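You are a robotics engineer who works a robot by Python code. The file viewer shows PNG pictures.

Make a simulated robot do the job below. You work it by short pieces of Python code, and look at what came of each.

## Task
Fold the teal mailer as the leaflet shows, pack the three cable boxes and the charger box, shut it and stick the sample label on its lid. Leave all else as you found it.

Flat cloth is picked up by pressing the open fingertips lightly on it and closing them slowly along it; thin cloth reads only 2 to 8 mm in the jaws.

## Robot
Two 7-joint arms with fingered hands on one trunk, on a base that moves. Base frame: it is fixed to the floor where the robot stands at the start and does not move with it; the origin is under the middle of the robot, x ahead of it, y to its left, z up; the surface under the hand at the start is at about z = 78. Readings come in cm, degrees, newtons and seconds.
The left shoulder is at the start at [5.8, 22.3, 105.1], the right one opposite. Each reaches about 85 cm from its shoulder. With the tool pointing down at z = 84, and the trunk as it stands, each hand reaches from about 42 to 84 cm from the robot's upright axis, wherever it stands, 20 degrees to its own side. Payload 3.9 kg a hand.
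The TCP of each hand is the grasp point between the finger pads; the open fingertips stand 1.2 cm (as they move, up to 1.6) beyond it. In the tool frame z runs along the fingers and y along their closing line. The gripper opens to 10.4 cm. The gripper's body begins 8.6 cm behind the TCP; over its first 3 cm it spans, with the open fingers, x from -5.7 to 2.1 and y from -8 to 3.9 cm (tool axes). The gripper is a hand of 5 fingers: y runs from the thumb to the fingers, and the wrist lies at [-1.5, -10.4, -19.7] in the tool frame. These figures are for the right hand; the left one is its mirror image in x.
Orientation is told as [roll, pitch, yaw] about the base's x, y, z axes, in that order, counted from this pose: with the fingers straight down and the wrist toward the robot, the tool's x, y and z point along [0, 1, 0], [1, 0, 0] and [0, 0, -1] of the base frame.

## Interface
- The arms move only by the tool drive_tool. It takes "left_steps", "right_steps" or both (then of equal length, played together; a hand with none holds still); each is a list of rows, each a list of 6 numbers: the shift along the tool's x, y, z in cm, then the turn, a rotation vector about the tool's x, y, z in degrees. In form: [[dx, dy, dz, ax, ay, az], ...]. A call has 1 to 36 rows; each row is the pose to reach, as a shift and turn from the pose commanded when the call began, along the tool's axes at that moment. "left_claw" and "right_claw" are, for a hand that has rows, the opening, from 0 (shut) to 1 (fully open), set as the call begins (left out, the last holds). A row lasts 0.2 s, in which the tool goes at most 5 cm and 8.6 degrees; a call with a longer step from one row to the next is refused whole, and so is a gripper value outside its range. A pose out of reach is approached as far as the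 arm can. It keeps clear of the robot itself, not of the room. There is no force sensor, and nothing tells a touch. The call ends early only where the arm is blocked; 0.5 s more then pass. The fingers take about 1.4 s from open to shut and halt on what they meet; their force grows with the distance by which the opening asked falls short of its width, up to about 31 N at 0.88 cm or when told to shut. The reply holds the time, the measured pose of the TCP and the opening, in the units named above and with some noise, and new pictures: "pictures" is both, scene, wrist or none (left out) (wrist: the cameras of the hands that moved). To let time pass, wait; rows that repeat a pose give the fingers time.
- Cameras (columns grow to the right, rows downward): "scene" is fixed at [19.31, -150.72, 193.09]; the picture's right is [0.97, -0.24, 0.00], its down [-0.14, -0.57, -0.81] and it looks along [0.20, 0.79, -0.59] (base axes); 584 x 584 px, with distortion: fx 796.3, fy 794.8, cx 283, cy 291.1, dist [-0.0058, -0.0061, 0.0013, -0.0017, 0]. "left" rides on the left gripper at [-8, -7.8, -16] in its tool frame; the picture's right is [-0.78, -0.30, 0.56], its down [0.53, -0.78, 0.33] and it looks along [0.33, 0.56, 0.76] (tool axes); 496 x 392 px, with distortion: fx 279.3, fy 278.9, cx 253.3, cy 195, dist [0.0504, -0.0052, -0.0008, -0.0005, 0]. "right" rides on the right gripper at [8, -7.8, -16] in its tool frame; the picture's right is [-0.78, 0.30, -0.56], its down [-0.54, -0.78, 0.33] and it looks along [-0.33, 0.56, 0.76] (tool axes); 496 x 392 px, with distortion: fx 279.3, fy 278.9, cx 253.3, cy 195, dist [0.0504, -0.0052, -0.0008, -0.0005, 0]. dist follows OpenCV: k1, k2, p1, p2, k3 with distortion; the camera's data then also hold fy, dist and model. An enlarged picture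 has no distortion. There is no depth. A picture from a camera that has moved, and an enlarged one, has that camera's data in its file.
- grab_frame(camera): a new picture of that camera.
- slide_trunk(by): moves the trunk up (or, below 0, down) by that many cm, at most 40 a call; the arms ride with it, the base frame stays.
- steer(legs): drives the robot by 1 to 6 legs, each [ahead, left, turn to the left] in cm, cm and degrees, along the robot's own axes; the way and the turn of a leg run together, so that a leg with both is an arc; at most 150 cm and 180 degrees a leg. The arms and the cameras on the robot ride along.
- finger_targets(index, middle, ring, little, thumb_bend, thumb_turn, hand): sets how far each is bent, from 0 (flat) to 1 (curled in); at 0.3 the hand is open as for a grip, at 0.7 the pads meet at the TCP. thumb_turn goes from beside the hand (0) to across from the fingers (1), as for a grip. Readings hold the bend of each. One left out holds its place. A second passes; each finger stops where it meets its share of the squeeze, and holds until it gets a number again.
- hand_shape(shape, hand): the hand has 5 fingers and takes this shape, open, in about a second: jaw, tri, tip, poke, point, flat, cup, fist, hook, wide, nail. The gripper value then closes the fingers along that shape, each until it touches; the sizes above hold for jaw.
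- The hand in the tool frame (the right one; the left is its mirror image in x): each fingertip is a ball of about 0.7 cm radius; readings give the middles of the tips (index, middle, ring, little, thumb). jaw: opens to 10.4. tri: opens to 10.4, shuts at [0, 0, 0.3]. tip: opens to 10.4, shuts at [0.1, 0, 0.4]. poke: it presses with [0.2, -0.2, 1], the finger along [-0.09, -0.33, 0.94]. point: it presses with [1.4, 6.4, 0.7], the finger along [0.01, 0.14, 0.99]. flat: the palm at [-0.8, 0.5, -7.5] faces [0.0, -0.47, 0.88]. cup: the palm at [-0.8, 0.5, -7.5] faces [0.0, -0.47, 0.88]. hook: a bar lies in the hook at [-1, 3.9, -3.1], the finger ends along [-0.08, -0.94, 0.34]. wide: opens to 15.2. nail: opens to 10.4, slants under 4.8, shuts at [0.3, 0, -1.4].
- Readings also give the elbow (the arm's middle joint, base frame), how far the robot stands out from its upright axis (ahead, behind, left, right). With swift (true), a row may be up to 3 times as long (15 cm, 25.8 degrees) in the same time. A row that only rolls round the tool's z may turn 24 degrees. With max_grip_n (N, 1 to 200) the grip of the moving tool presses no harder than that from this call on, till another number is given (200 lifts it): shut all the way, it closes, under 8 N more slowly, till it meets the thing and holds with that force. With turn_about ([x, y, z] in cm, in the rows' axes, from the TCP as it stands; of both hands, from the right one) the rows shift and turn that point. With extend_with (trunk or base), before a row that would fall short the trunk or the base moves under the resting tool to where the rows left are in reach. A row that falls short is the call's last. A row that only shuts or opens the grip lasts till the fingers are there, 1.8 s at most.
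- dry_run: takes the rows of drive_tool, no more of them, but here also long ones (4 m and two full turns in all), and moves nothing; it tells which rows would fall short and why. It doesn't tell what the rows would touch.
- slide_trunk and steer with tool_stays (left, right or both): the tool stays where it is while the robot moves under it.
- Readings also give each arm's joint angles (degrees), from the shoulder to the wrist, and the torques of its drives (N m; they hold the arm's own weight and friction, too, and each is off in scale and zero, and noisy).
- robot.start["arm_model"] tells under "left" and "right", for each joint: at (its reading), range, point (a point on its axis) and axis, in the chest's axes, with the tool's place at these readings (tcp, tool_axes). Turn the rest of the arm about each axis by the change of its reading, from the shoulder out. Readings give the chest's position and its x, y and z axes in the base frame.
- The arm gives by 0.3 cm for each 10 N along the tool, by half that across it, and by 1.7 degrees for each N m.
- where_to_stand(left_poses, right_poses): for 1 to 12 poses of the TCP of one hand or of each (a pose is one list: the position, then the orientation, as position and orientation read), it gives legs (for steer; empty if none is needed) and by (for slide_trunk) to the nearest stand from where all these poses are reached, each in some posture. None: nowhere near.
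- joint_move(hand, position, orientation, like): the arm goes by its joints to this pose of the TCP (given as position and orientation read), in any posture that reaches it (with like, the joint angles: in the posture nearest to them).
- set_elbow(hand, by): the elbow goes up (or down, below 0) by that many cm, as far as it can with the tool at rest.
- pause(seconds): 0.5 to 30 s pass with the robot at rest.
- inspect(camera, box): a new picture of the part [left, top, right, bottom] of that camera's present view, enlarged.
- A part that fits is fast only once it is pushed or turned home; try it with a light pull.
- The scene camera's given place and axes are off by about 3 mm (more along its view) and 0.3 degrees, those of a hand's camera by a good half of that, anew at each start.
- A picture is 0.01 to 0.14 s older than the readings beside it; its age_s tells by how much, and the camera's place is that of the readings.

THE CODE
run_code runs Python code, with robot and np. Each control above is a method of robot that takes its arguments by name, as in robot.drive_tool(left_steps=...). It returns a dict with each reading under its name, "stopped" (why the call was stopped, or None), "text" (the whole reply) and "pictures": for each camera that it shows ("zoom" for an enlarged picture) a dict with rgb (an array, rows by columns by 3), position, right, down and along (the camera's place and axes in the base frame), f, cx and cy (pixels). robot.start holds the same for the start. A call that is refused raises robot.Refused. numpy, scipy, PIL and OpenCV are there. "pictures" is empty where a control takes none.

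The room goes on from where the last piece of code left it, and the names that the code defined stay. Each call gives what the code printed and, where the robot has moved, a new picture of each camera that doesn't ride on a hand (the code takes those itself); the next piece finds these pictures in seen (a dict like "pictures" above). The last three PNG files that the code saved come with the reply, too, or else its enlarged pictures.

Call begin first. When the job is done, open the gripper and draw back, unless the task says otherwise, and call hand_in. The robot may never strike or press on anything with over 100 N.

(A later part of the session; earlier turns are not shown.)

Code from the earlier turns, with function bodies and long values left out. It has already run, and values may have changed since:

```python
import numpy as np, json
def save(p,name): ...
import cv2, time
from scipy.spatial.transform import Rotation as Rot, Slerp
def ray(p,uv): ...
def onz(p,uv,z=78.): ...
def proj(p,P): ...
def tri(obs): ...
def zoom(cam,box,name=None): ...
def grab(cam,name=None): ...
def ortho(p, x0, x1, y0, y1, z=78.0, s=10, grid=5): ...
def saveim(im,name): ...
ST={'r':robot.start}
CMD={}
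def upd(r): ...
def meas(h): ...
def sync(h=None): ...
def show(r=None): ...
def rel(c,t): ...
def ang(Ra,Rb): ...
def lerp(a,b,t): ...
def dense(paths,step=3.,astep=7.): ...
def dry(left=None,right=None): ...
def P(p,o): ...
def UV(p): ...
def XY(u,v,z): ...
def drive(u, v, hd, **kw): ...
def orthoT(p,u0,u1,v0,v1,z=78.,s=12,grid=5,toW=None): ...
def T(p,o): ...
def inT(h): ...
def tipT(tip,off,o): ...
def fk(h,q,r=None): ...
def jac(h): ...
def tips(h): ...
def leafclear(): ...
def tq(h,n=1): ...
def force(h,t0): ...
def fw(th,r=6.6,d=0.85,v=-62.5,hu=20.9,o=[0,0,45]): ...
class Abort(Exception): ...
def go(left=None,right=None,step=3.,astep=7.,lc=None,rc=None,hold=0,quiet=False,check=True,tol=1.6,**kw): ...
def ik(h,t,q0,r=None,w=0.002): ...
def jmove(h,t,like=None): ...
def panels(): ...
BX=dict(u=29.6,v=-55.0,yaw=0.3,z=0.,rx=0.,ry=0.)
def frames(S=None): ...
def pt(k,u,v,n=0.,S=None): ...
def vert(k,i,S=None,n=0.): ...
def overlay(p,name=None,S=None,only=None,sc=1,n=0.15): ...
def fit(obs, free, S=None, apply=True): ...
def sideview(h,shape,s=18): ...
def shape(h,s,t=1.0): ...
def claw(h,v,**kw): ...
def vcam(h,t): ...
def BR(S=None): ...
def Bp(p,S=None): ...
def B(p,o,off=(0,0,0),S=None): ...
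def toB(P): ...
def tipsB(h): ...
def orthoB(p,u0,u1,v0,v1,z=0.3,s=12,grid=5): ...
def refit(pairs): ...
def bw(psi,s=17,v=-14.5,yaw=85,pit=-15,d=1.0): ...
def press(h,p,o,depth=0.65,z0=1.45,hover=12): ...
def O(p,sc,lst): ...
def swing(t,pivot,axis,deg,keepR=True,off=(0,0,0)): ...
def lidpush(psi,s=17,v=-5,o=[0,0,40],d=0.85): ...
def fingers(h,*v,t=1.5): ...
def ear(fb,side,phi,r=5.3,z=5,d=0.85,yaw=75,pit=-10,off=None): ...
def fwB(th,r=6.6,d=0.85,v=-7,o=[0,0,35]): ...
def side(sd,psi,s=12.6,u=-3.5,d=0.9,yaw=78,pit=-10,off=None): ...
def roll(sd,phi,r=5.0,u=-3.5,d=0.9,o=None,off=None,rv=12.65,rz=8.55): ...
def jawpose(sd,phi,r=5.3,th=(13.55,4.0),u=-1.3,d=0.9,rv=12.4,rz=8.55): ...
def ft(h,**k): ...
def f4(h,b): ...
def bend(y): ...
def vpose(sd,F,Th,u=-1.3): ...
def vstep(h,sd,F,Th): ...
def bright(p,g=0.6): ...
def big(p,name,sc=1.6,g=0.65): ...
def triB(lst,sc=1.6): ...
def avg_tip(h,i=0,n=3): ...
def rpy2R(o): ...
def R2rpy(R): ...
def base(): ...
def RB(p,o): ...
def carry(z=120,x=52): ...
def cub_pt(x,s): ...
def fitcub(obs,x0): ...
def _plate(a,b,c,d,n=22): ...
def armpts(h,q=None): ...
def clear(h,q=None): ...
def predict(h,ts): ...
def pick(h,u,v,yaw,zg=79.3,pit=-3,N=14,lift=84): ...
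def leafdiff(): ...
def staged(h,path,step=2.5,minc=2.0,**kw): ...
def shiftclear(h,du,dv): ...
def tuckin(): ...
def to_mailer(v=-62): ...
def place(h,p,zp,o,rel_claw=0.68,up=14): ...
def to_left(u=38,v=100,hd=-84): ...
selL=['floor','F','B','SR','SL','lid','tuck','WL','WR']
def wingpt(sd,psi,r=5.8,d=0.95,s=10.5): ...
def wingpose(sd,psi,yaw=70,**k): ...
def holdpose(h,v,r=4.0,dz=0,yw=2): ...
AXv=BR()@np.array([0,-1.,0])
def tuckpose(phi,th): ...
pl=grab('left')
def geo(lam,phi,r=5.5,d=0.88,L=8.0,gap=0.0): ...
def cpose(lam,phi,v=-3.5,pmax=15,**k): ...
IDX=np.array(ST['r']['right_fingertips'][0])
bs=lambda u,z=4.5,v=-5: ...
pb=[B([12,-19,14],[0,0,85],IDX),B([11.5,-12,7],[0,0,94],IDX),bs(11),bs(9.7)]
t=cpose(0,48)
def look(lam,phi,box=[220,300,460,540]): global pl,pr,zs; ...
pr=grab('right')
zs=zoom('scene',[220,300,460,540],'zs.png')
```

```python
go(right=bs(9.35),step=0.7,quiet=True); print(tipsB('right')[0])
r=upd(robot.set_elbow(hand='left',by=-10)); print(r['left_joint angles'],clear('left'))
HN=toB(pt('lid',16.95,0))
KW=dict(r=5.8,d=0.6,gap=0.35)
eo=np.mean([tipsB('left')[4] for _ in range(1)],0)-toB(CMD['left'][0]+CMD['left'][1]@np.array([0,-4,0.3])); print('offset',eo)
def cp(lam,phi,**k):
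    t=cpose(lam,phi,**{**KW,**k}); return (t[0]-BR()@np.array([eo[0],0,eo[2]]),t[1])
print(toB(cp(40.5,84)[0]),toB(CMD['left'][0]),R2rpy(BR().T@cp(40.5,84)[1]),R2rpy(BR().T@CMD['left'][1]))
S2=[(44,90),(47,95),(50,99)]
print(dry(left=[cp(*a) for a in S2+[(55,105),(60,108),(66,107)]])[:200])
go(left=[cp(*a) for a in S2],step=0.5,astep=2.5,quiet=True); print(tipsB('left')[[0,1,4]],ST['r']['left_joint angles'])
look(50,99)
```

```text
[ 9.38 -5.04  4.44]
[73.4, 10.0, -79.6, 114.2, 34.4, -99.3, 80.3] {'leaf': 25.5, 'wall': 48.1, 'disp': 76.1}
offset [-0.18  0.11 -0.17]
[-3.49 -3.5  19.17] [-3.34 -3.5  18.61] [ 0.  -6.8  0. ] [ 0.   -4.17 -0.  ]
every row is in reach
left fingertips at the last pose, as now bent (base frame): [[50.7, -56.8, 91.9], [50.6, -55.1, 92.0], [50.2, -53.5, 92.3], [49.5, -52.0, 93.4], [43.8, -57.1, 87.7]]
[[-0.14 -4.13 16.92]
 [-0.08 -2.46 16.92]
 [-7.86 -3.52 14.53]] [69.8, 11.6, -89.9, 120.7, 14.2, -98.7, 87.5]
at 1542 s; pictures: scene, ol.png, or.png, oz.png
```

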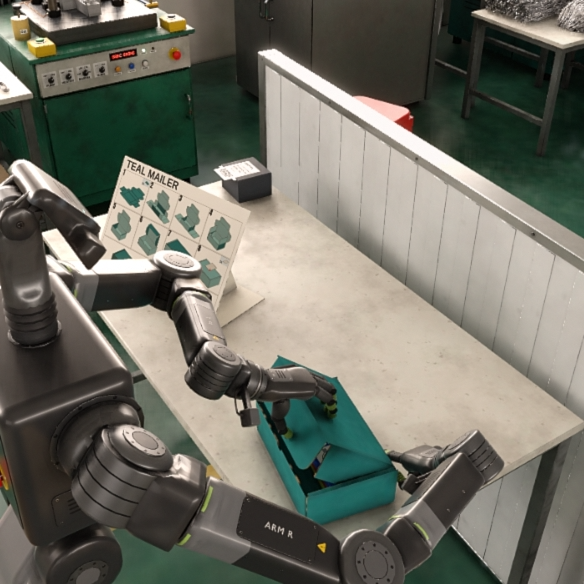

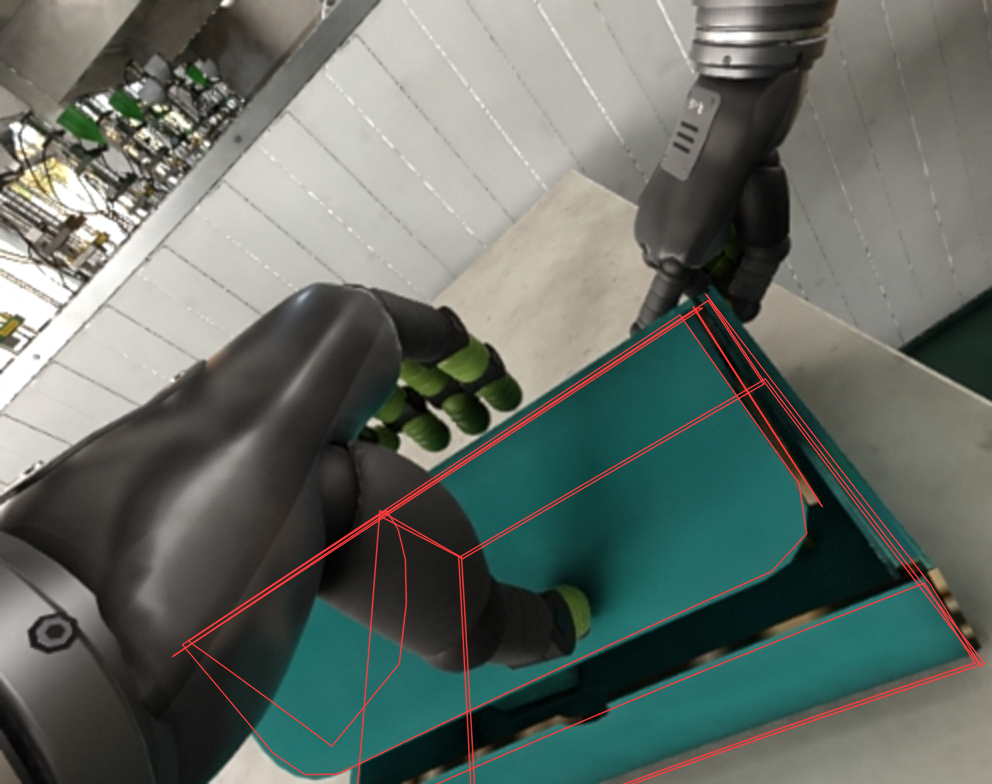

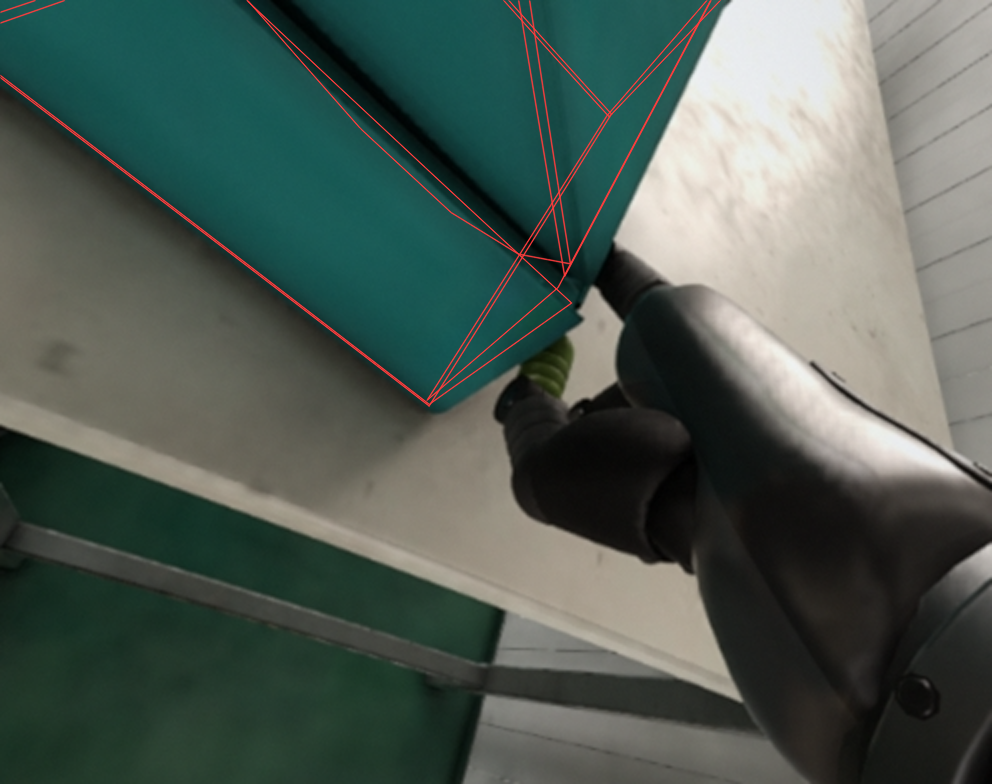

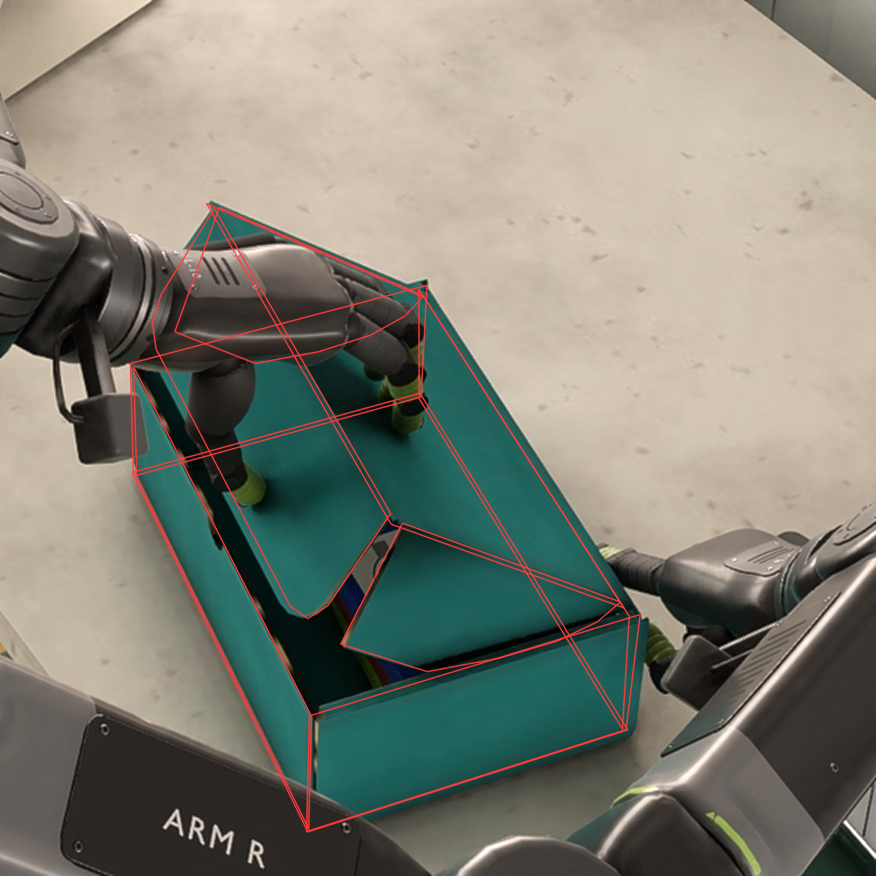

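```python
fit(O(zs,1.5,[((318,715),'SR',1),((647,618),'SR',2),((427,281),'SL',2),((398,522),'lid',1),((211,202),'lid',2),((311,615),'tuck',2),((290,604),'tuck',3),((343,643),'WR',5),((634,603),'lid',0)])+O(pr,2,[((436,413),'SR',3),((583,319),'SR',2)])+O(pl,2,[((935,570),'SR',1),((978,655),'SR',0),((810,538),'tuck',2),((775,570),'tuck',3),((815,503),'WR',5),((352,770),'SL',1)]),['u','v','yaw','B','lid','tuck'])
def state():
    lam=BX['lid']+BX['B']-90; C=toB(pt('tuck',33.35,0)); al=np.radians(lam+BX['tuck']); th=tipsB('left')[4]-C
    print('lam %.1f phi %.1f'%(lam,BX['tuck']),'hinge',toB(pt('lid',16.95,0)),'C',C,'tip',toB(pt('tuck',41.05,0)),'thumb r,d',th[[0,2]]@[-np.sin(al),np.cos(al)],th[[0,2]]@[np.cos(al),np.sin(al)])
state(); HN=toB(pt('lid',16.95,0))
for a in [(53,104),(56,107),(58.5,108),(62,108),(66,106)]:
    C,Th,Fg,tip=geo(*a,**KW); print(a,Th.round(2),tip.round(2))
```

```text
{'u': 33.15, 'v': -66.25, 'yaw': -12.42, 'B': 94.09, 'lid': 46.24, 'tuck': 96.49} res cm [-0.01 -0.09  0.23 -0.02  1.05  0.23 -0.14  0.16  0.43  0.03 -0.19  0.13 -0.03  0.05  0.11  0.08 -0.14  0.44 -0.12  0.21 -0.13  0.1  -0.6  -0.   -0.32 -0.07
 -0.09 -0.17 -0.13  0.02  0.2  -0.08  0.28  1.43]
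lam 50.3 phi 96.5 hinge [7.95 0.   8.53] C [-4.67  0.   19.  ] tip [-8.89  0.   12.55] thumb r,d 5.826211937386158 0.75473681743774
(53, 104) [-7.97 13.29] [-8.16 11.31]
(56, 107) [-7.92 12.33] [-7.9  10.34]
(58.5, 108) [-7.97 11.6 ] [-7.83  9.61]
(62, 108) [-8.13 10.62] [-7.87  8.64]
(66, 106) [-8.43  9.54] [-8.1   7.57]
at 1542 s; pictures: none, as the robot has not moved
```

```python
fit(O(zs,1.5,[((318,715),'SR',1),((647,618),'SR',2),((398,522),'lid',1),((211,202),'lid',2),((311,615),'tuck',2),((290,604),'tuck',3),((343,643),'WR',5),((634,603),'lid',0),((427,281),'lid',3)])+O(pr,2,[((436,413),'SR',3),((583,319),'SR',2)])+O(pl,2,[((935,570),'SR',1),((978,655),'SR',0),((810,538),'tuck',2),((775,570),'tuck',3),((815,503),'WR',5)]),['u','v','yaw','B','lid','tuck'])
state(); HN=toB(pt('lid',16.95,0)); KW=dict(r=5.8,d=0.72,gap=0.3)
go(left=[cp(*a) for a in [(52,102),(55,106),(58.5,107.5)]],step=0.4,astep=2.5,quiet=True); print(tipsB('left')[[0,1,4]],ST['r']['left_joint angles'])
look(58.5,107,box=[250,390,380,520])
```

```text
{'u': 32.75, 'v': -66.02, 'yaw': -10.87, 'B': 92.18, 'lid': 48.13, 'tuck': 95.09} res cm [-0.08  0.   -0.05 -0.28 -0.    0.09 -0.02  0.1  -0.18  0.11 -0.06  0.05  0.26  0.04 -0.16  0.12  0.1   0.84 -0.02 -0.14 -0.09 -0.21 -0.39  0.08 -0.08  0.04
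 -0.04 -0.24 -0.05 -0.01  0.14 -0.25]
lam 50.3 phi 95.1 hinge [8.23 0.   8.54] C [-4.39  0.   19.02] tip [-8.76  0.   12.68] thumb r,d 5.823847119168827 0.545544864408321
[[-0.46 -4.   15.18]
 [-0.4  -2.33 15.19]
 [-7.74 -3.39 11.68]] [67.2, 11.5, -98.0, 120.4, 0.0, -98.3, 92.5]
at 1544 s; pictures: scene, ol.png, or.png, oz.png
```

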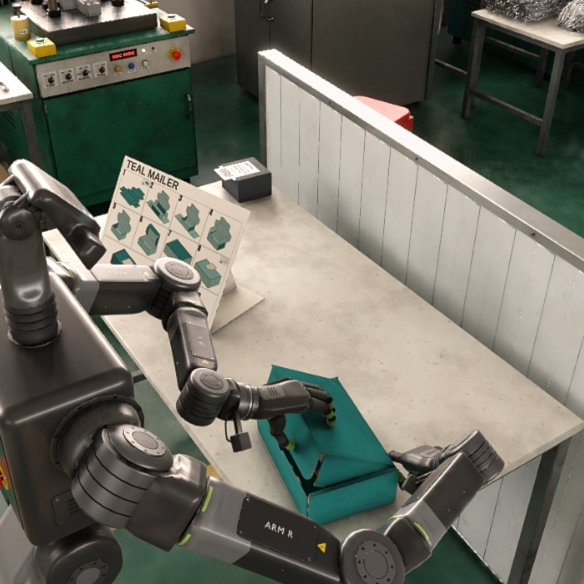

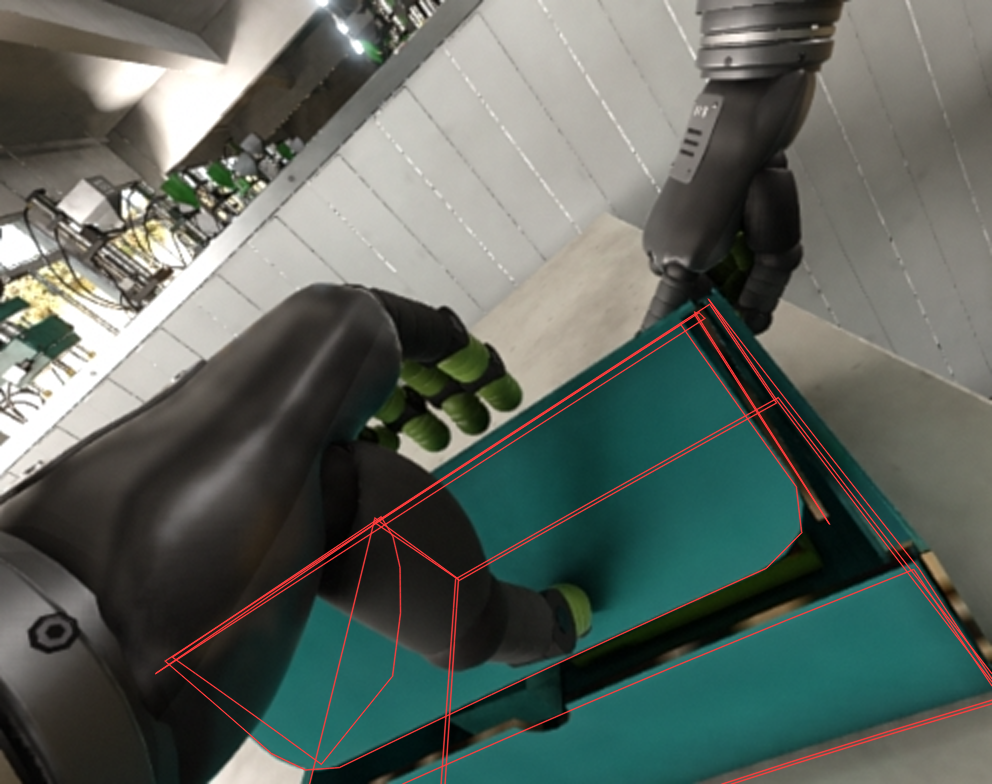

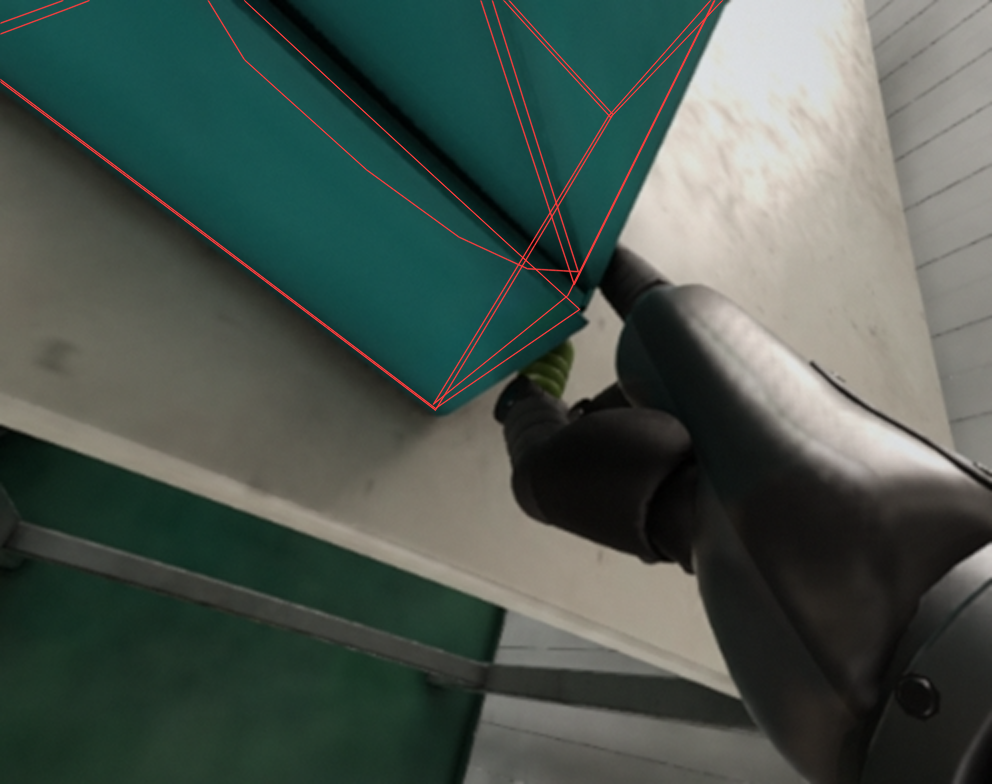

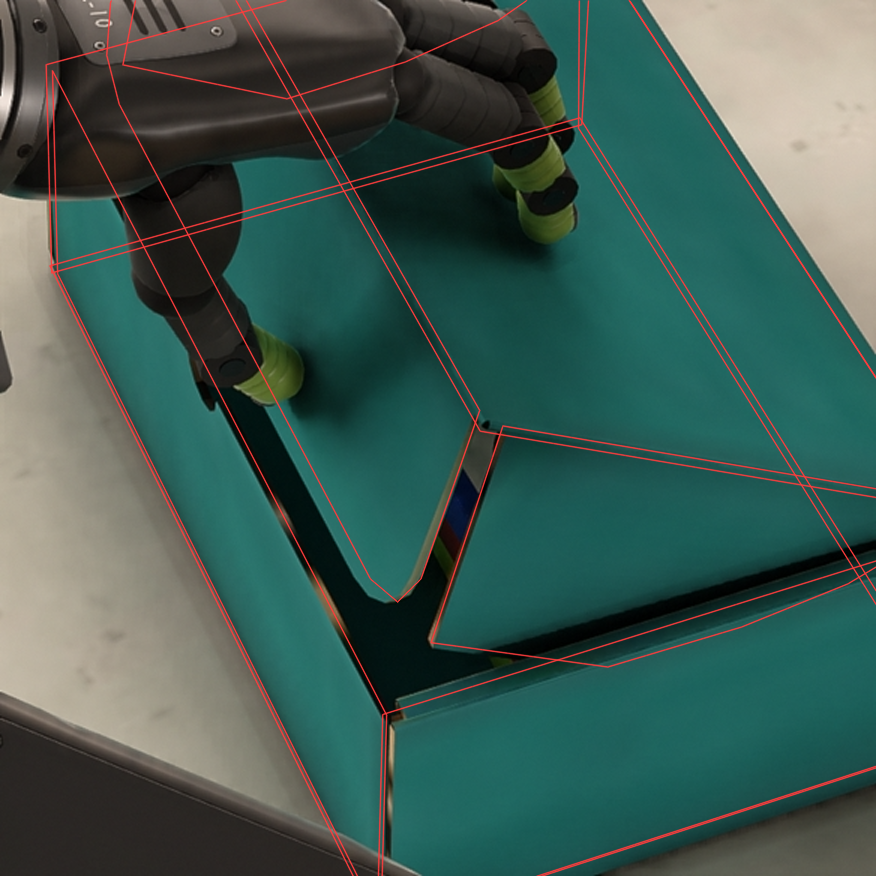

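```python
go(left=[cp(*a) for a in [(61,107.5),(63.5,107),(66,105.5)]],step=0.4,astep=2.5,quiet=True); print(tipsB('left')[[0,1,4]],ST['r']['left_joint angles'])
look(66,105,box=[250,390,380,520]); zs=zoom('scene',[250,390,380,520],'zs.png')
```

```text
[[-1.47 -4.12 14.07]
 [-1.41 -2.45 14.08]
 [-8.23 -3.59  9.78]] [64.8, 11.2, -105.7, 119.8, -13.3, -99.7, 97.5]
at 1546 s; pictures: scene, or.png, oz.png, zs.png
```

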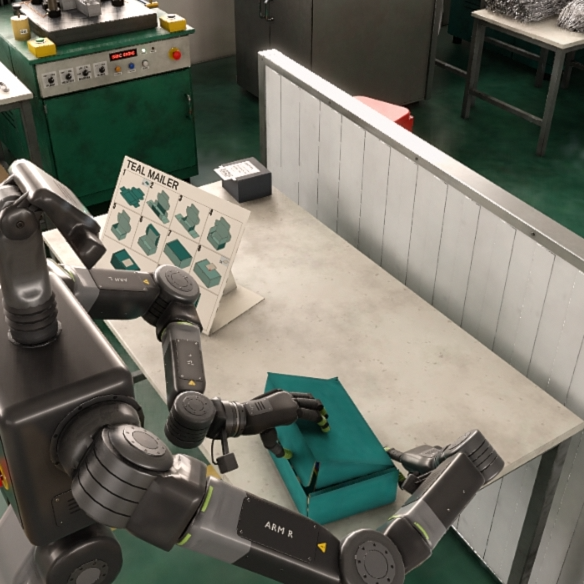

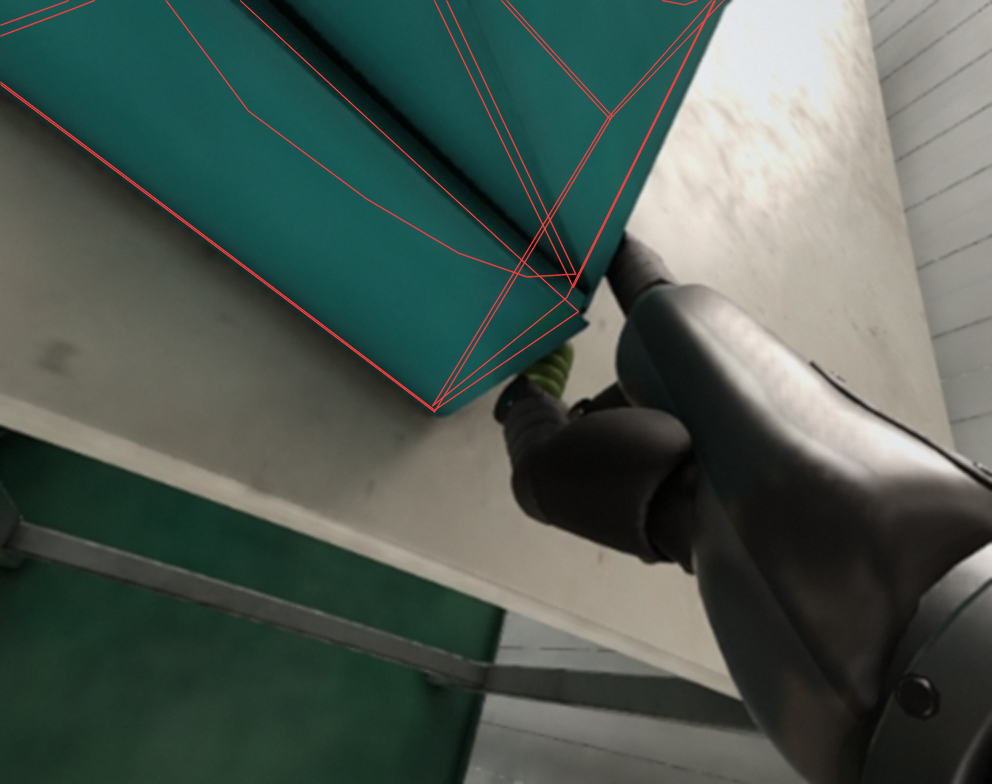

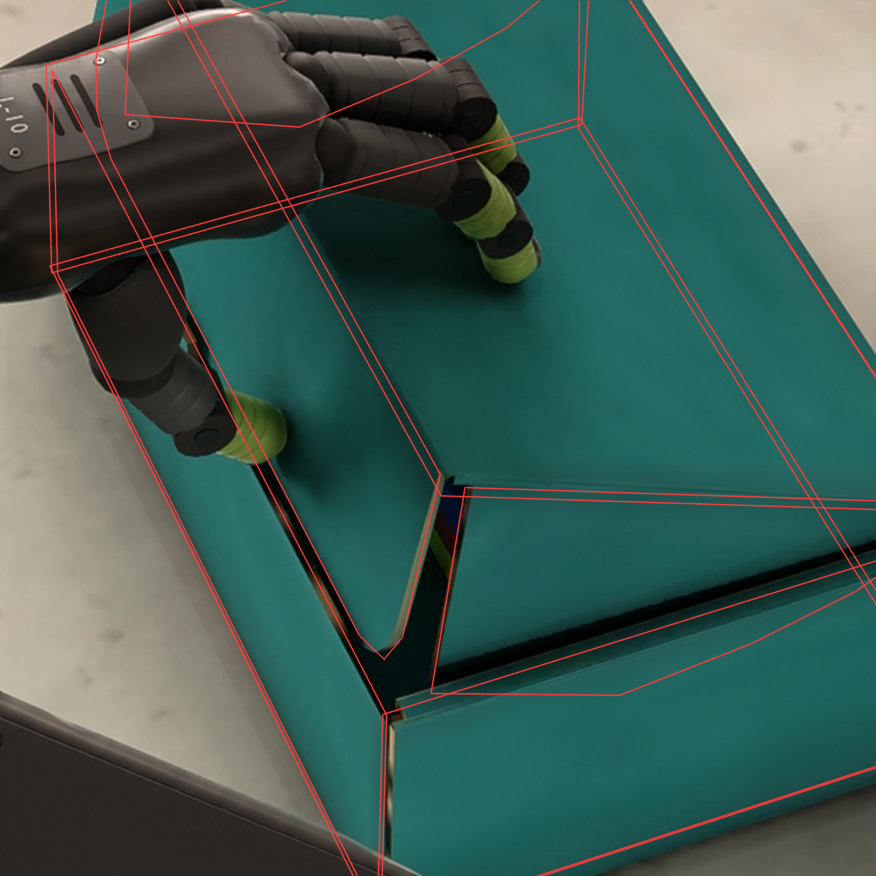

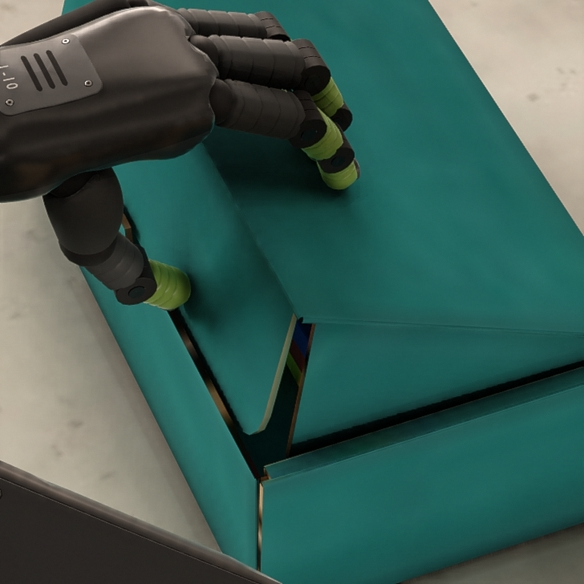

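```python
p_,R_=CMD['left']; thp=p_+R_@np.array([0,-4.1,0.34])
def rotabout(P,deg,t):
    Rr=Rot.from_rotvec(BR()@np.array([0,1.,0])*np.radians(deg)).as_matrix(); return (P+Rr@(t[0]-P),Rr@t[1])
t1=rotabout(thp,5,CMD['left']); t2=rotabout(thp,9,CMD['left']); t2=(t2[0]+BR()@np.array([-0.3,0,0]),t2[1])
go(left=[t1,t2],step=0.3,astep=1.5,quiet=True); print(tipsB('left')[[0,1,4]])
za=zoom('scene',[250,390,380,520],'za.png')
ft('left',thumb_bend=0.3); print(tipsB('left')[[0,1,4]])
zs=zoom('scene',[250,390,380,520],'zs.png'); pl=grab('left','l.png')
```

```text
[[-1.16 -4.13 12.86]
 [-1.13 -2.44 12.98]
 [-8.55 -3.44  9.66]]
[[ -0.98  -4.06  12.8 ]
 [ -1.07  -2.35  12.97]
 [-10.26  -3.12   8.97]]
at 1549 s; pictures: scene, za.png, zs.png, l.png
```

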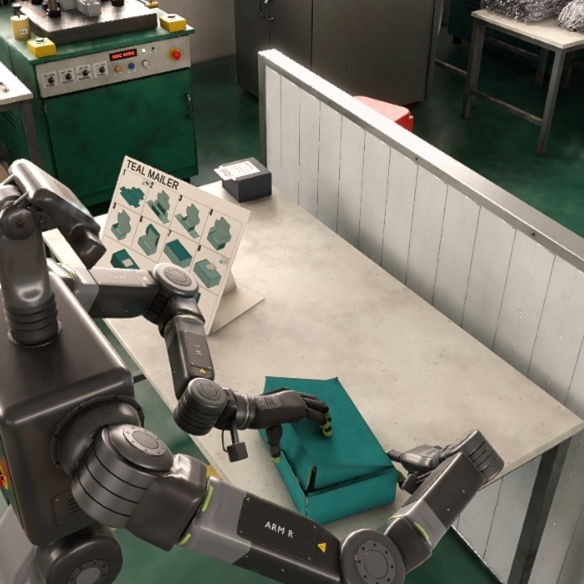

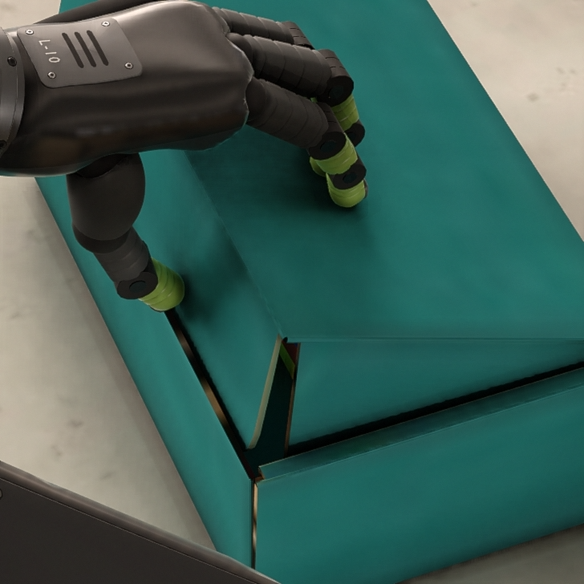

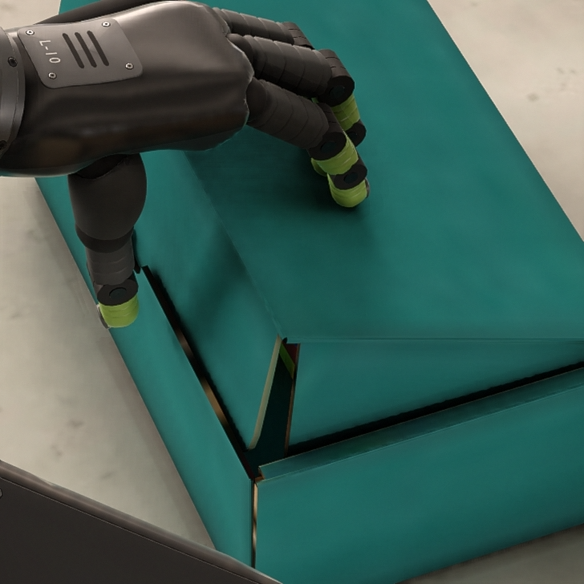

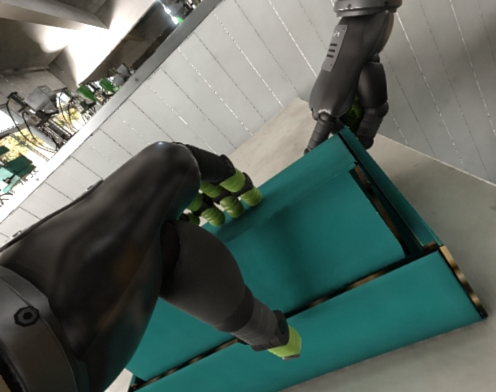

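```python
Hh=Bp([8.23,0,8.54]); H1=CMD['left']; FT=np.array([0.25,4.0,0.38])
def lidpush(dl,dp):
    P=H1[0]+H1[1]@FT; Rr=Rot.from_rotvec(AXv*np.radians(dl)).as_matrix(); R=Rot.from_rotvec(-AXv*np.radians(dp)).as_matrix()@H1[1]
    return (Hh+Rr@(P-Hh)-R@FT,R)
AXv=BR()@np.array([0,-1.,0])
tb=tq('left')
for dl,dp in [(5,2),(10,5),(14,8),(17,10),(19,10)]:
    go(left=lidpush(dl,dp),step=0.4,astep=2,quiet=True); print(dl,tipsB('left')[[0,1,4]].ravel(),force('left',tb))
zs=zoom('scene',[240,360,410,530],'zs.png'); pl=grab('left','l.png'); pr=grab('right','r.png')
```

```text
5 [ -1.26  -4.06  12.16  -1.34  -2.35  12.33 -10.57  -3.05   8.54] [ 0.05  0.92 -0.22]
10 [ -1.49  -3.98  11.24  -1.51  -2.35  11.42 -10.98  -2.98   8.11] [-0.33  0.77 -0.11]
14 [ -1.7   -4.08  10.51  -1.72  -2.45  10.68 -11.34  -3.09   7.86] [-0.81  1.34  0.36]
17 [ -1.9   -4.05  10.02  -1.91  -2.42  10.19 -11.62  -3.13   7.83] [-0.08 -1.51 -0.57]
19 [ -1.92  -4.02   9.73  -1.92  -2.38   9.88 -11.63  -3.12   7.52] [-0.38  0.31  0.78]
at 1553 s; pictures: scene, zs.png, l.png, r.png
```

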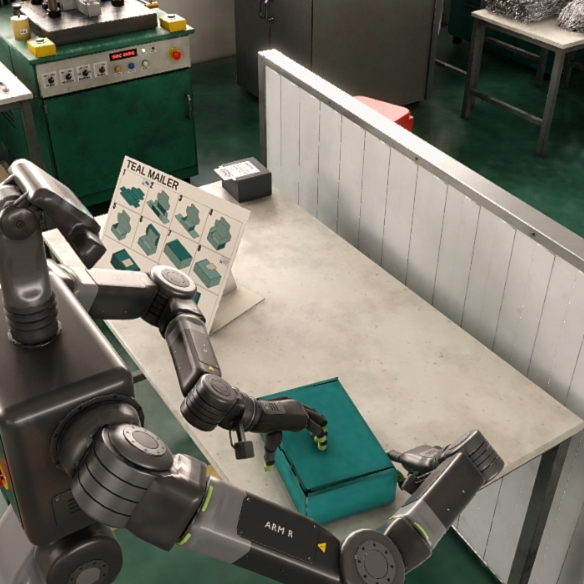

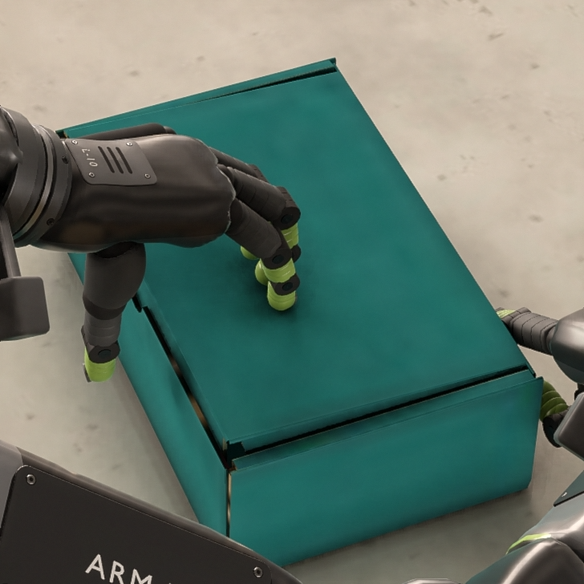

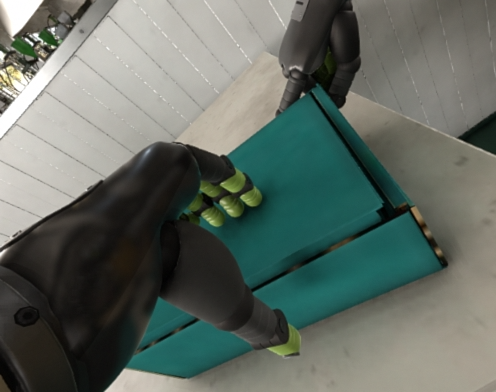

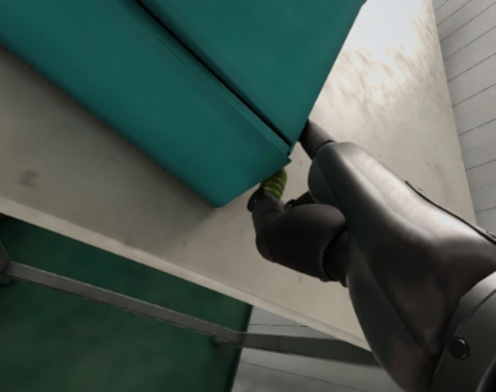

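```python
tb=tq('left'); H2=CMD['left']
for dz in (0.25,0.5,0.75,1.0,1.25):
    go(left=(H2[0]-np.array([0,0,dz]),H2[1]),step=0.25,quiet=True); f=force('left',tb); print(dz,tipsB('left')[[0,1],2],f,ST['r']['left_bend'])
    if f[2]>6: break
za=zoom('scene',[280,440,370,530],'za.png')
go(left=(H2[0]+np.array([0,0,2.0]),H2[1]),step=0.2,quiet=True)
upd(robot.pause(seconds=2))
zs=zoom('scene',[280,440,370,530],'zs.png'); pl=grab('left','l.png')
```

```text
0.25 [9.38 9.53] [-0.38 -1.21 -0.89] [0.44, 0.44, 0.44, 0.44, 0.33, 1.0]
0.5 [9.21 9.36] [-0.41  0.61 -0.74] [0.44, 0.44, 0.44, 0.44, 0.33, 1.0]
0.75 [8.9  9.05] [ 0.33  0.56 -1.13] [0.44, 0.44, 0.44, 0.44, 0.33, 1.0]
1.0 [8.79 8.94] [-0.55  1.01  1.29] [0.44, 0.44, 0.44, 0.44, 0.33, 1.0]
1.25 [8.77 9.05] [-0.35  0.62  4.27] [0.44, 0.44, 0.44, 0.44, 0.33, 1.0]
at 1561 s; pictures: scene, za.png, zs.png, l.png
```

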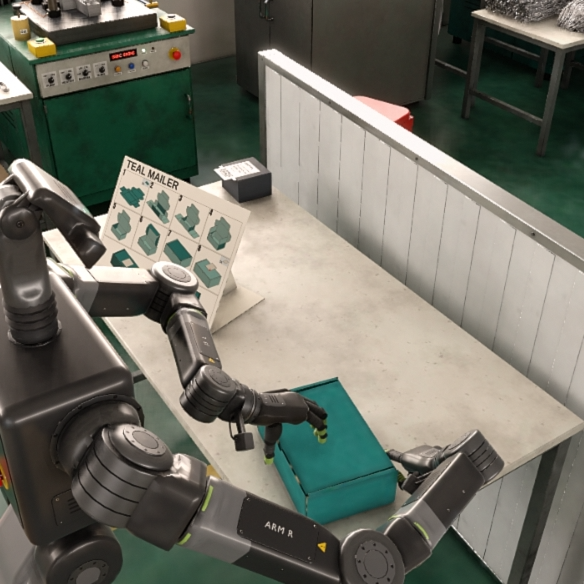

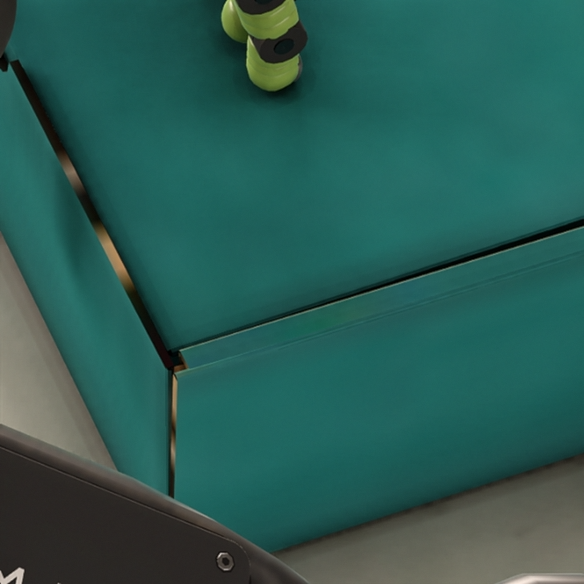

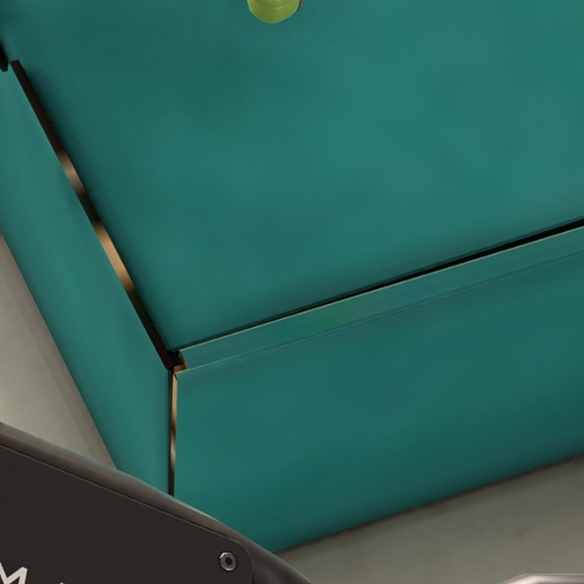

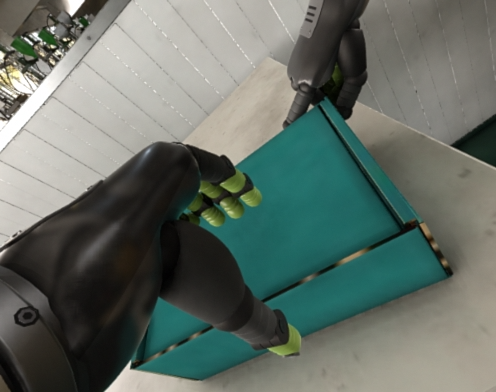

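```python
go(right=[bs(12),B([13,-16,12],[0,0,90],IDX),B([6,-24,27],[0,0,60],IDX)],step=2,quiet=True)
p_,R_=CMD['left']; go(left=[(p_+np.array([0,0,8]),R_),B([-2,10,26],[0,0,-20])],quiet=True)
shape('left','jaw'); shape('right','jaw')
upd(robot.pause(seconds=3))
BX.update(lid=91-BX['B']+90,tuck=87)
selC=['floor','F','B','SR','SL','lid']
pl=grab('left'); pr=grab('right'); zs=zoom('scene',[240,360,410,530])
overlay(pl,'ol.png',sc=2,only=selC); overlay(pr,'or.png',sc=2,only=selC); overlay(zs,'oz.png',only=selC,sc=1.5); show()
```

```text
t 1574.9 stopped None base [7.42, -62.41, 18.7] trunk [-30.5, 8.6]
  left [48.2, -42.95, 104.02] [0.3, 0.1, -12.9] op 9.61 jaw elb [22.3, -15.53, 114.7] q [81.5, 36.2, -68.4, 116.6, 62.9, -81.3, 44.7]
  right [57.78, -85.45, 102.71] [0.1, 0.0, 67.3] op 9.94 jaw elb [30.57, -112.76, 117.36] q [48.6, 85.6, -38.0, 107.1, 107.8, -67.0, -30.5]
at 1575 s; pictures: scene, ol.png, or.png, oz.png
```

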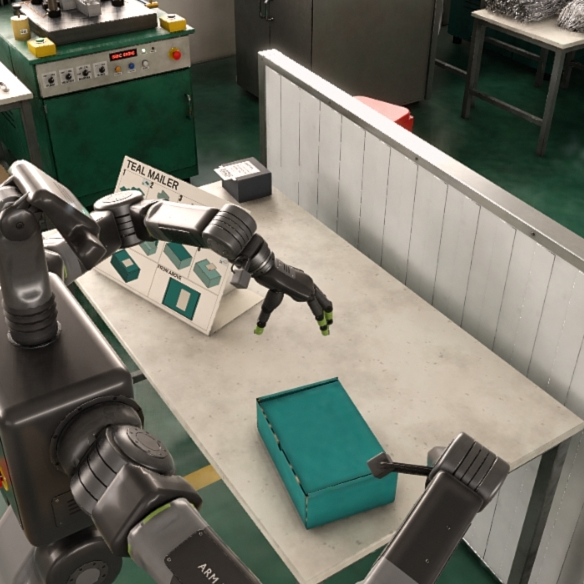

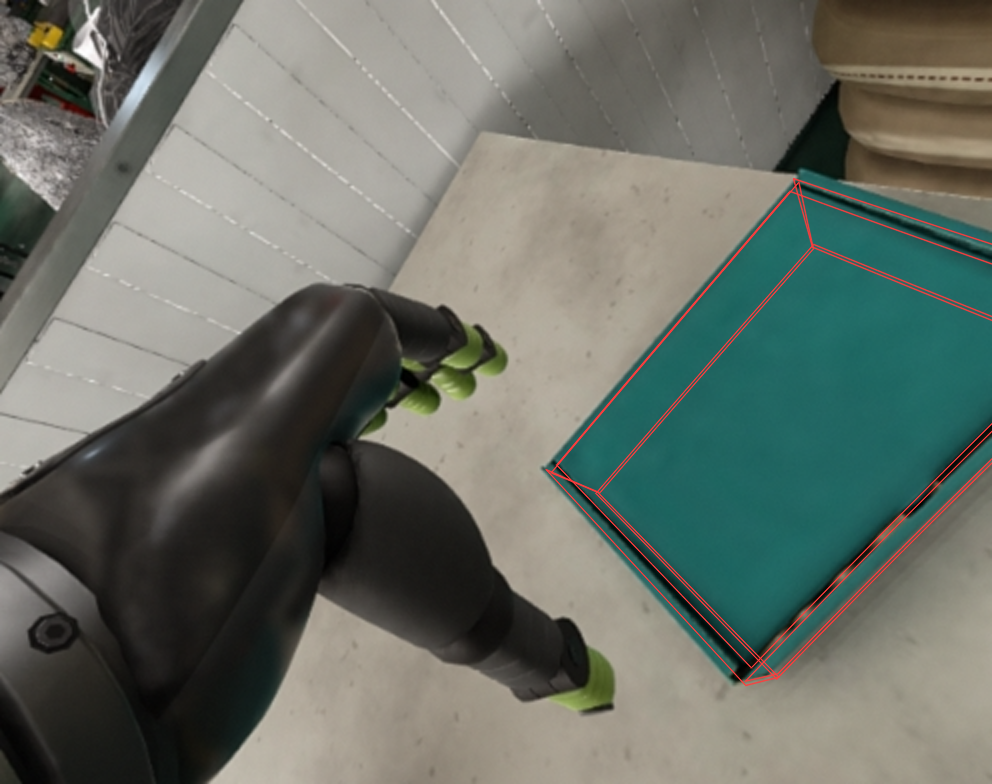

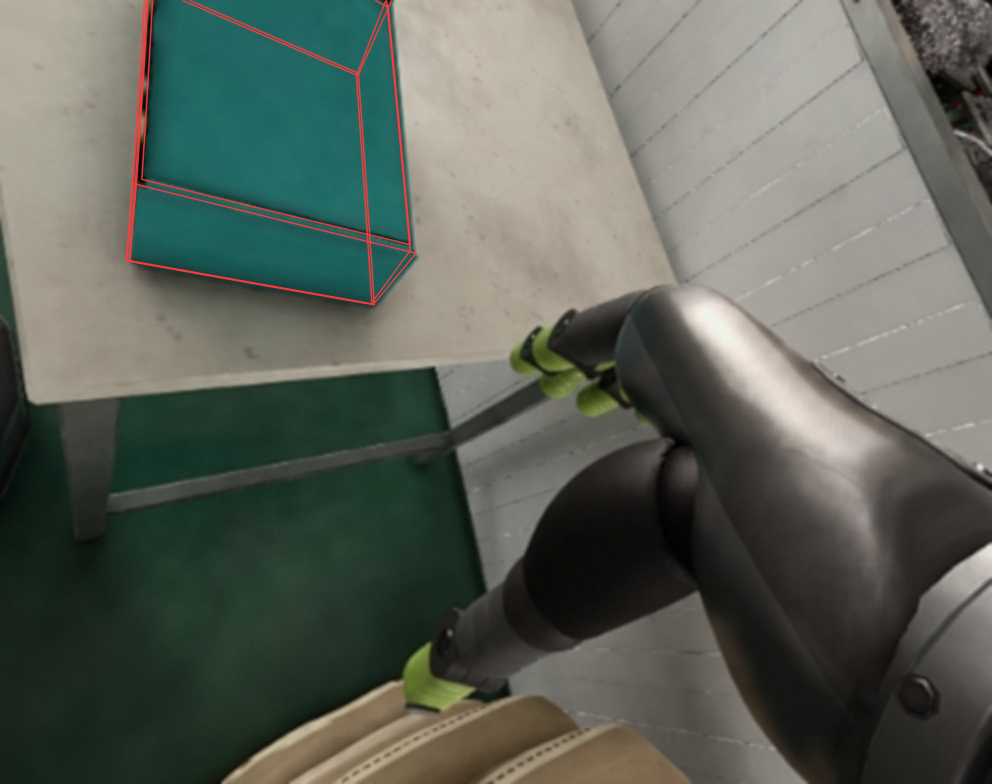

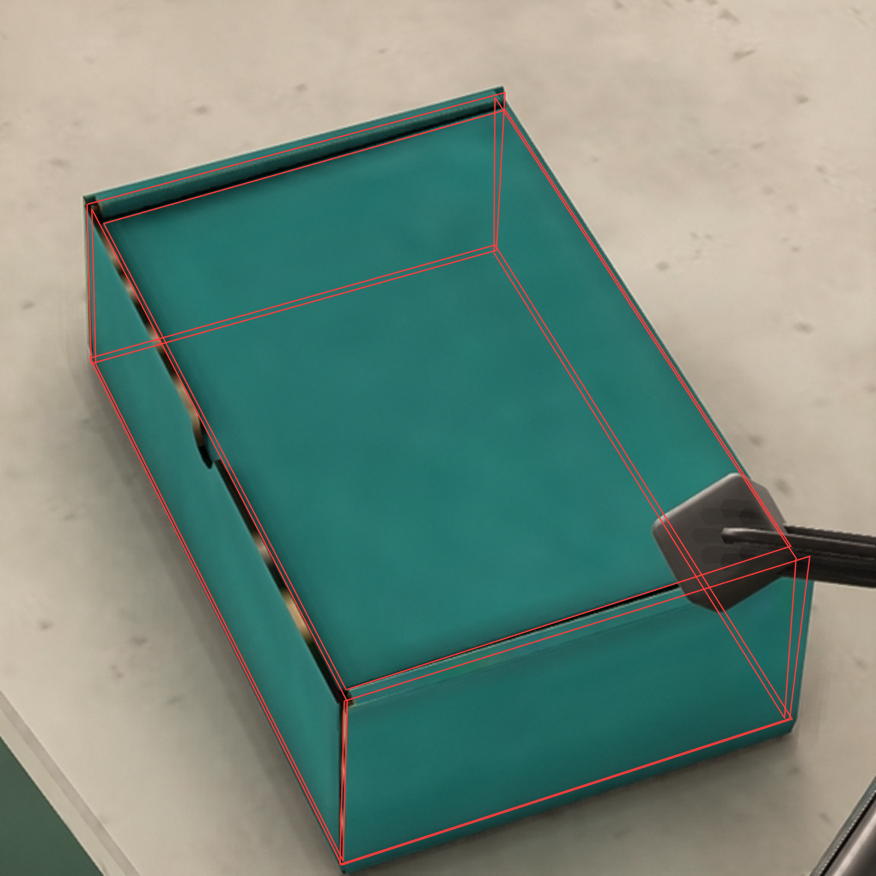

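```python
r=upd(robot.slide_trunk(by=8.4)); sync()
tl=RB([50,20,119],[0,-20,-15]); tr=RB([50,-20,119],[0,-20,15])
go(left=tl,right=tr,quiet=True); tuckin(); show()
print(shiftclear('left',-6,70),shiftclear('right',-6,70))
drive(-18,-62,18); drive(-18,0,18)
t=T([17,-14,108],[0,-5,12]); print(dry(right=t)[:200]); predict('right',t)
```

```text
[57.1, 30.2, 33.4, 35.7] [9.61, 9.94]
t 1585.0 stopped None base [7.42, -62.41, 18.7] trunk [-38.9, 0.2]
  left [48.33, -27.28, 119.01] [-0.3, -20.2, 3.8] op 9.61 jaw elb [21.59, -28.21, 105.62] q [43.2, 9.8, 1.5, 122.2, 23.9, -107.5, 0.3]
  right [61.05, -65.32, 118.94] [-0.1, -20.1, 33.7] op 9.94 jaw elb [40.03, -83.15, 105.5] q [43.1, 13.3, -2.1, 123.2, 25.6, -106.1, 5.0]
{'leaf': 16.3, 'wall': 39.3, 'disp': 47.9} {'leaf': 19.4, 'wall': 39.0, 'disp': 61.1}
base UV [-18.05 -62.39] 18.4 None [57.0, 30.2, 33.4, 35.8]
base UV [-17.76   0.26] 18.0 None [57.1, 30.2, 33.3, 35.8]
right hand would fall short: row 1 (row 1: joint 4, 6 at its end (1 is at the shoulder); short by 2.4 cm and 2.0 degrees; the last pose is in reach with the trunk moved by -15.0 cm; with extend_with t
  pred right [  34.   28.  -28.  144.   31. -115.   41.] err 0.89 {'leaf': 21.8, 'wall': 56.8, 'disp': 64.9} elb [  1.21 -36.92 104.04]
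at 1591 s; pictures: scene
```

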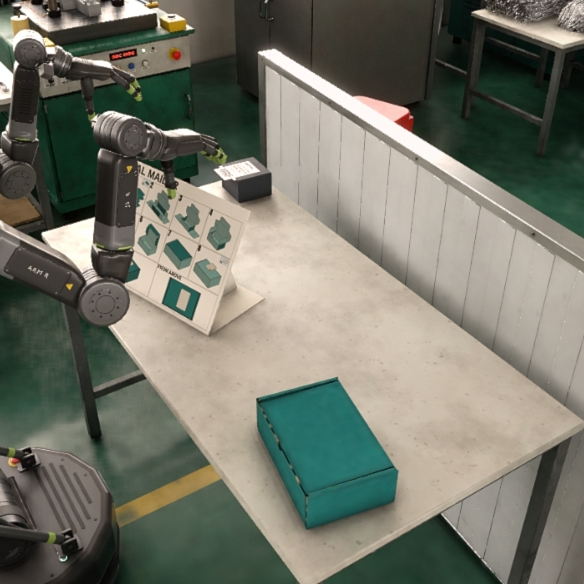

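```python
def leafrect(p,s=25,x0=0,x1=41.6,y0=0,y1=30.2):
    a,b,c,d=[XY(*q) for q in [(20.4,19.7,78),(32.5,-20.1,78),(46.7,-15.8,104.3),(34.7,24,104.3)]]
    ex=(b-a)/np.linalg.norm(b-a); ey=(d-a)/np.linalg.norm(d-a)
    X,Y=np.meshgrid(np.arange(x0,x1,1/s),np.arange(y1,y0,-1/s))
    uv=proj(p,a+X.ravel()[:,None]*ex+Y.ravel()[:,None]*ey).reshape(X.shape+(2,)).astype(np.float32)
    return cv2.remap(np.asarray(p['rgb']).astype(np.uint8),uv[...,0],uv[...,1],cv2.INTER_CUBIC)
z=zoom('scene',[150,245,235,330],'z.png'); saveim(leafrect(z,45,20,41.6,0,18),'o.png')
t=T([21,-24,100],[0,0,20]); print(dry(right=t)[:200]); predict('right',t)
staged('right',[T([24,-26,112],[0,-8,18]),t],minc=5)
pr=grab('right','r.png')
```

```text
every row is in reach
right fingertips at the last pose, as now bent (base frame): [[31.6, -12.1, 99.8], [32.7, -13.4, 99.7], [33.7, -14.8, 100.1], [34.5, -16.1, 102.0], [22.6, -19.9, 99.9]]
  pred right [  11.   19.    5.  131.   32. -104.   -4.] err 0.00 {'leaf': 17.3, 'wall': 54.2, 'disp': 66.4} elb [ -8.46 -32.9   97.46]
right (array([ 23.93, -25.82, 112.19]), array([ 0. , -8. , 18.1])) {'leaf': 22.5, 'wall': 50.9, 'disp': 70.9} [ -2.41 -42.77 106.19]
right (array([ 21.04, -23.88, 100.23]), array([-0.1,  0. , 20. ])) {'leaf': 17.3, 'wall': 54.2, 'disp': 66.4} [ -9.48 -43.33 103.39]
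at 1600 s; pictures: scene, z.png, o.png, r.png
```

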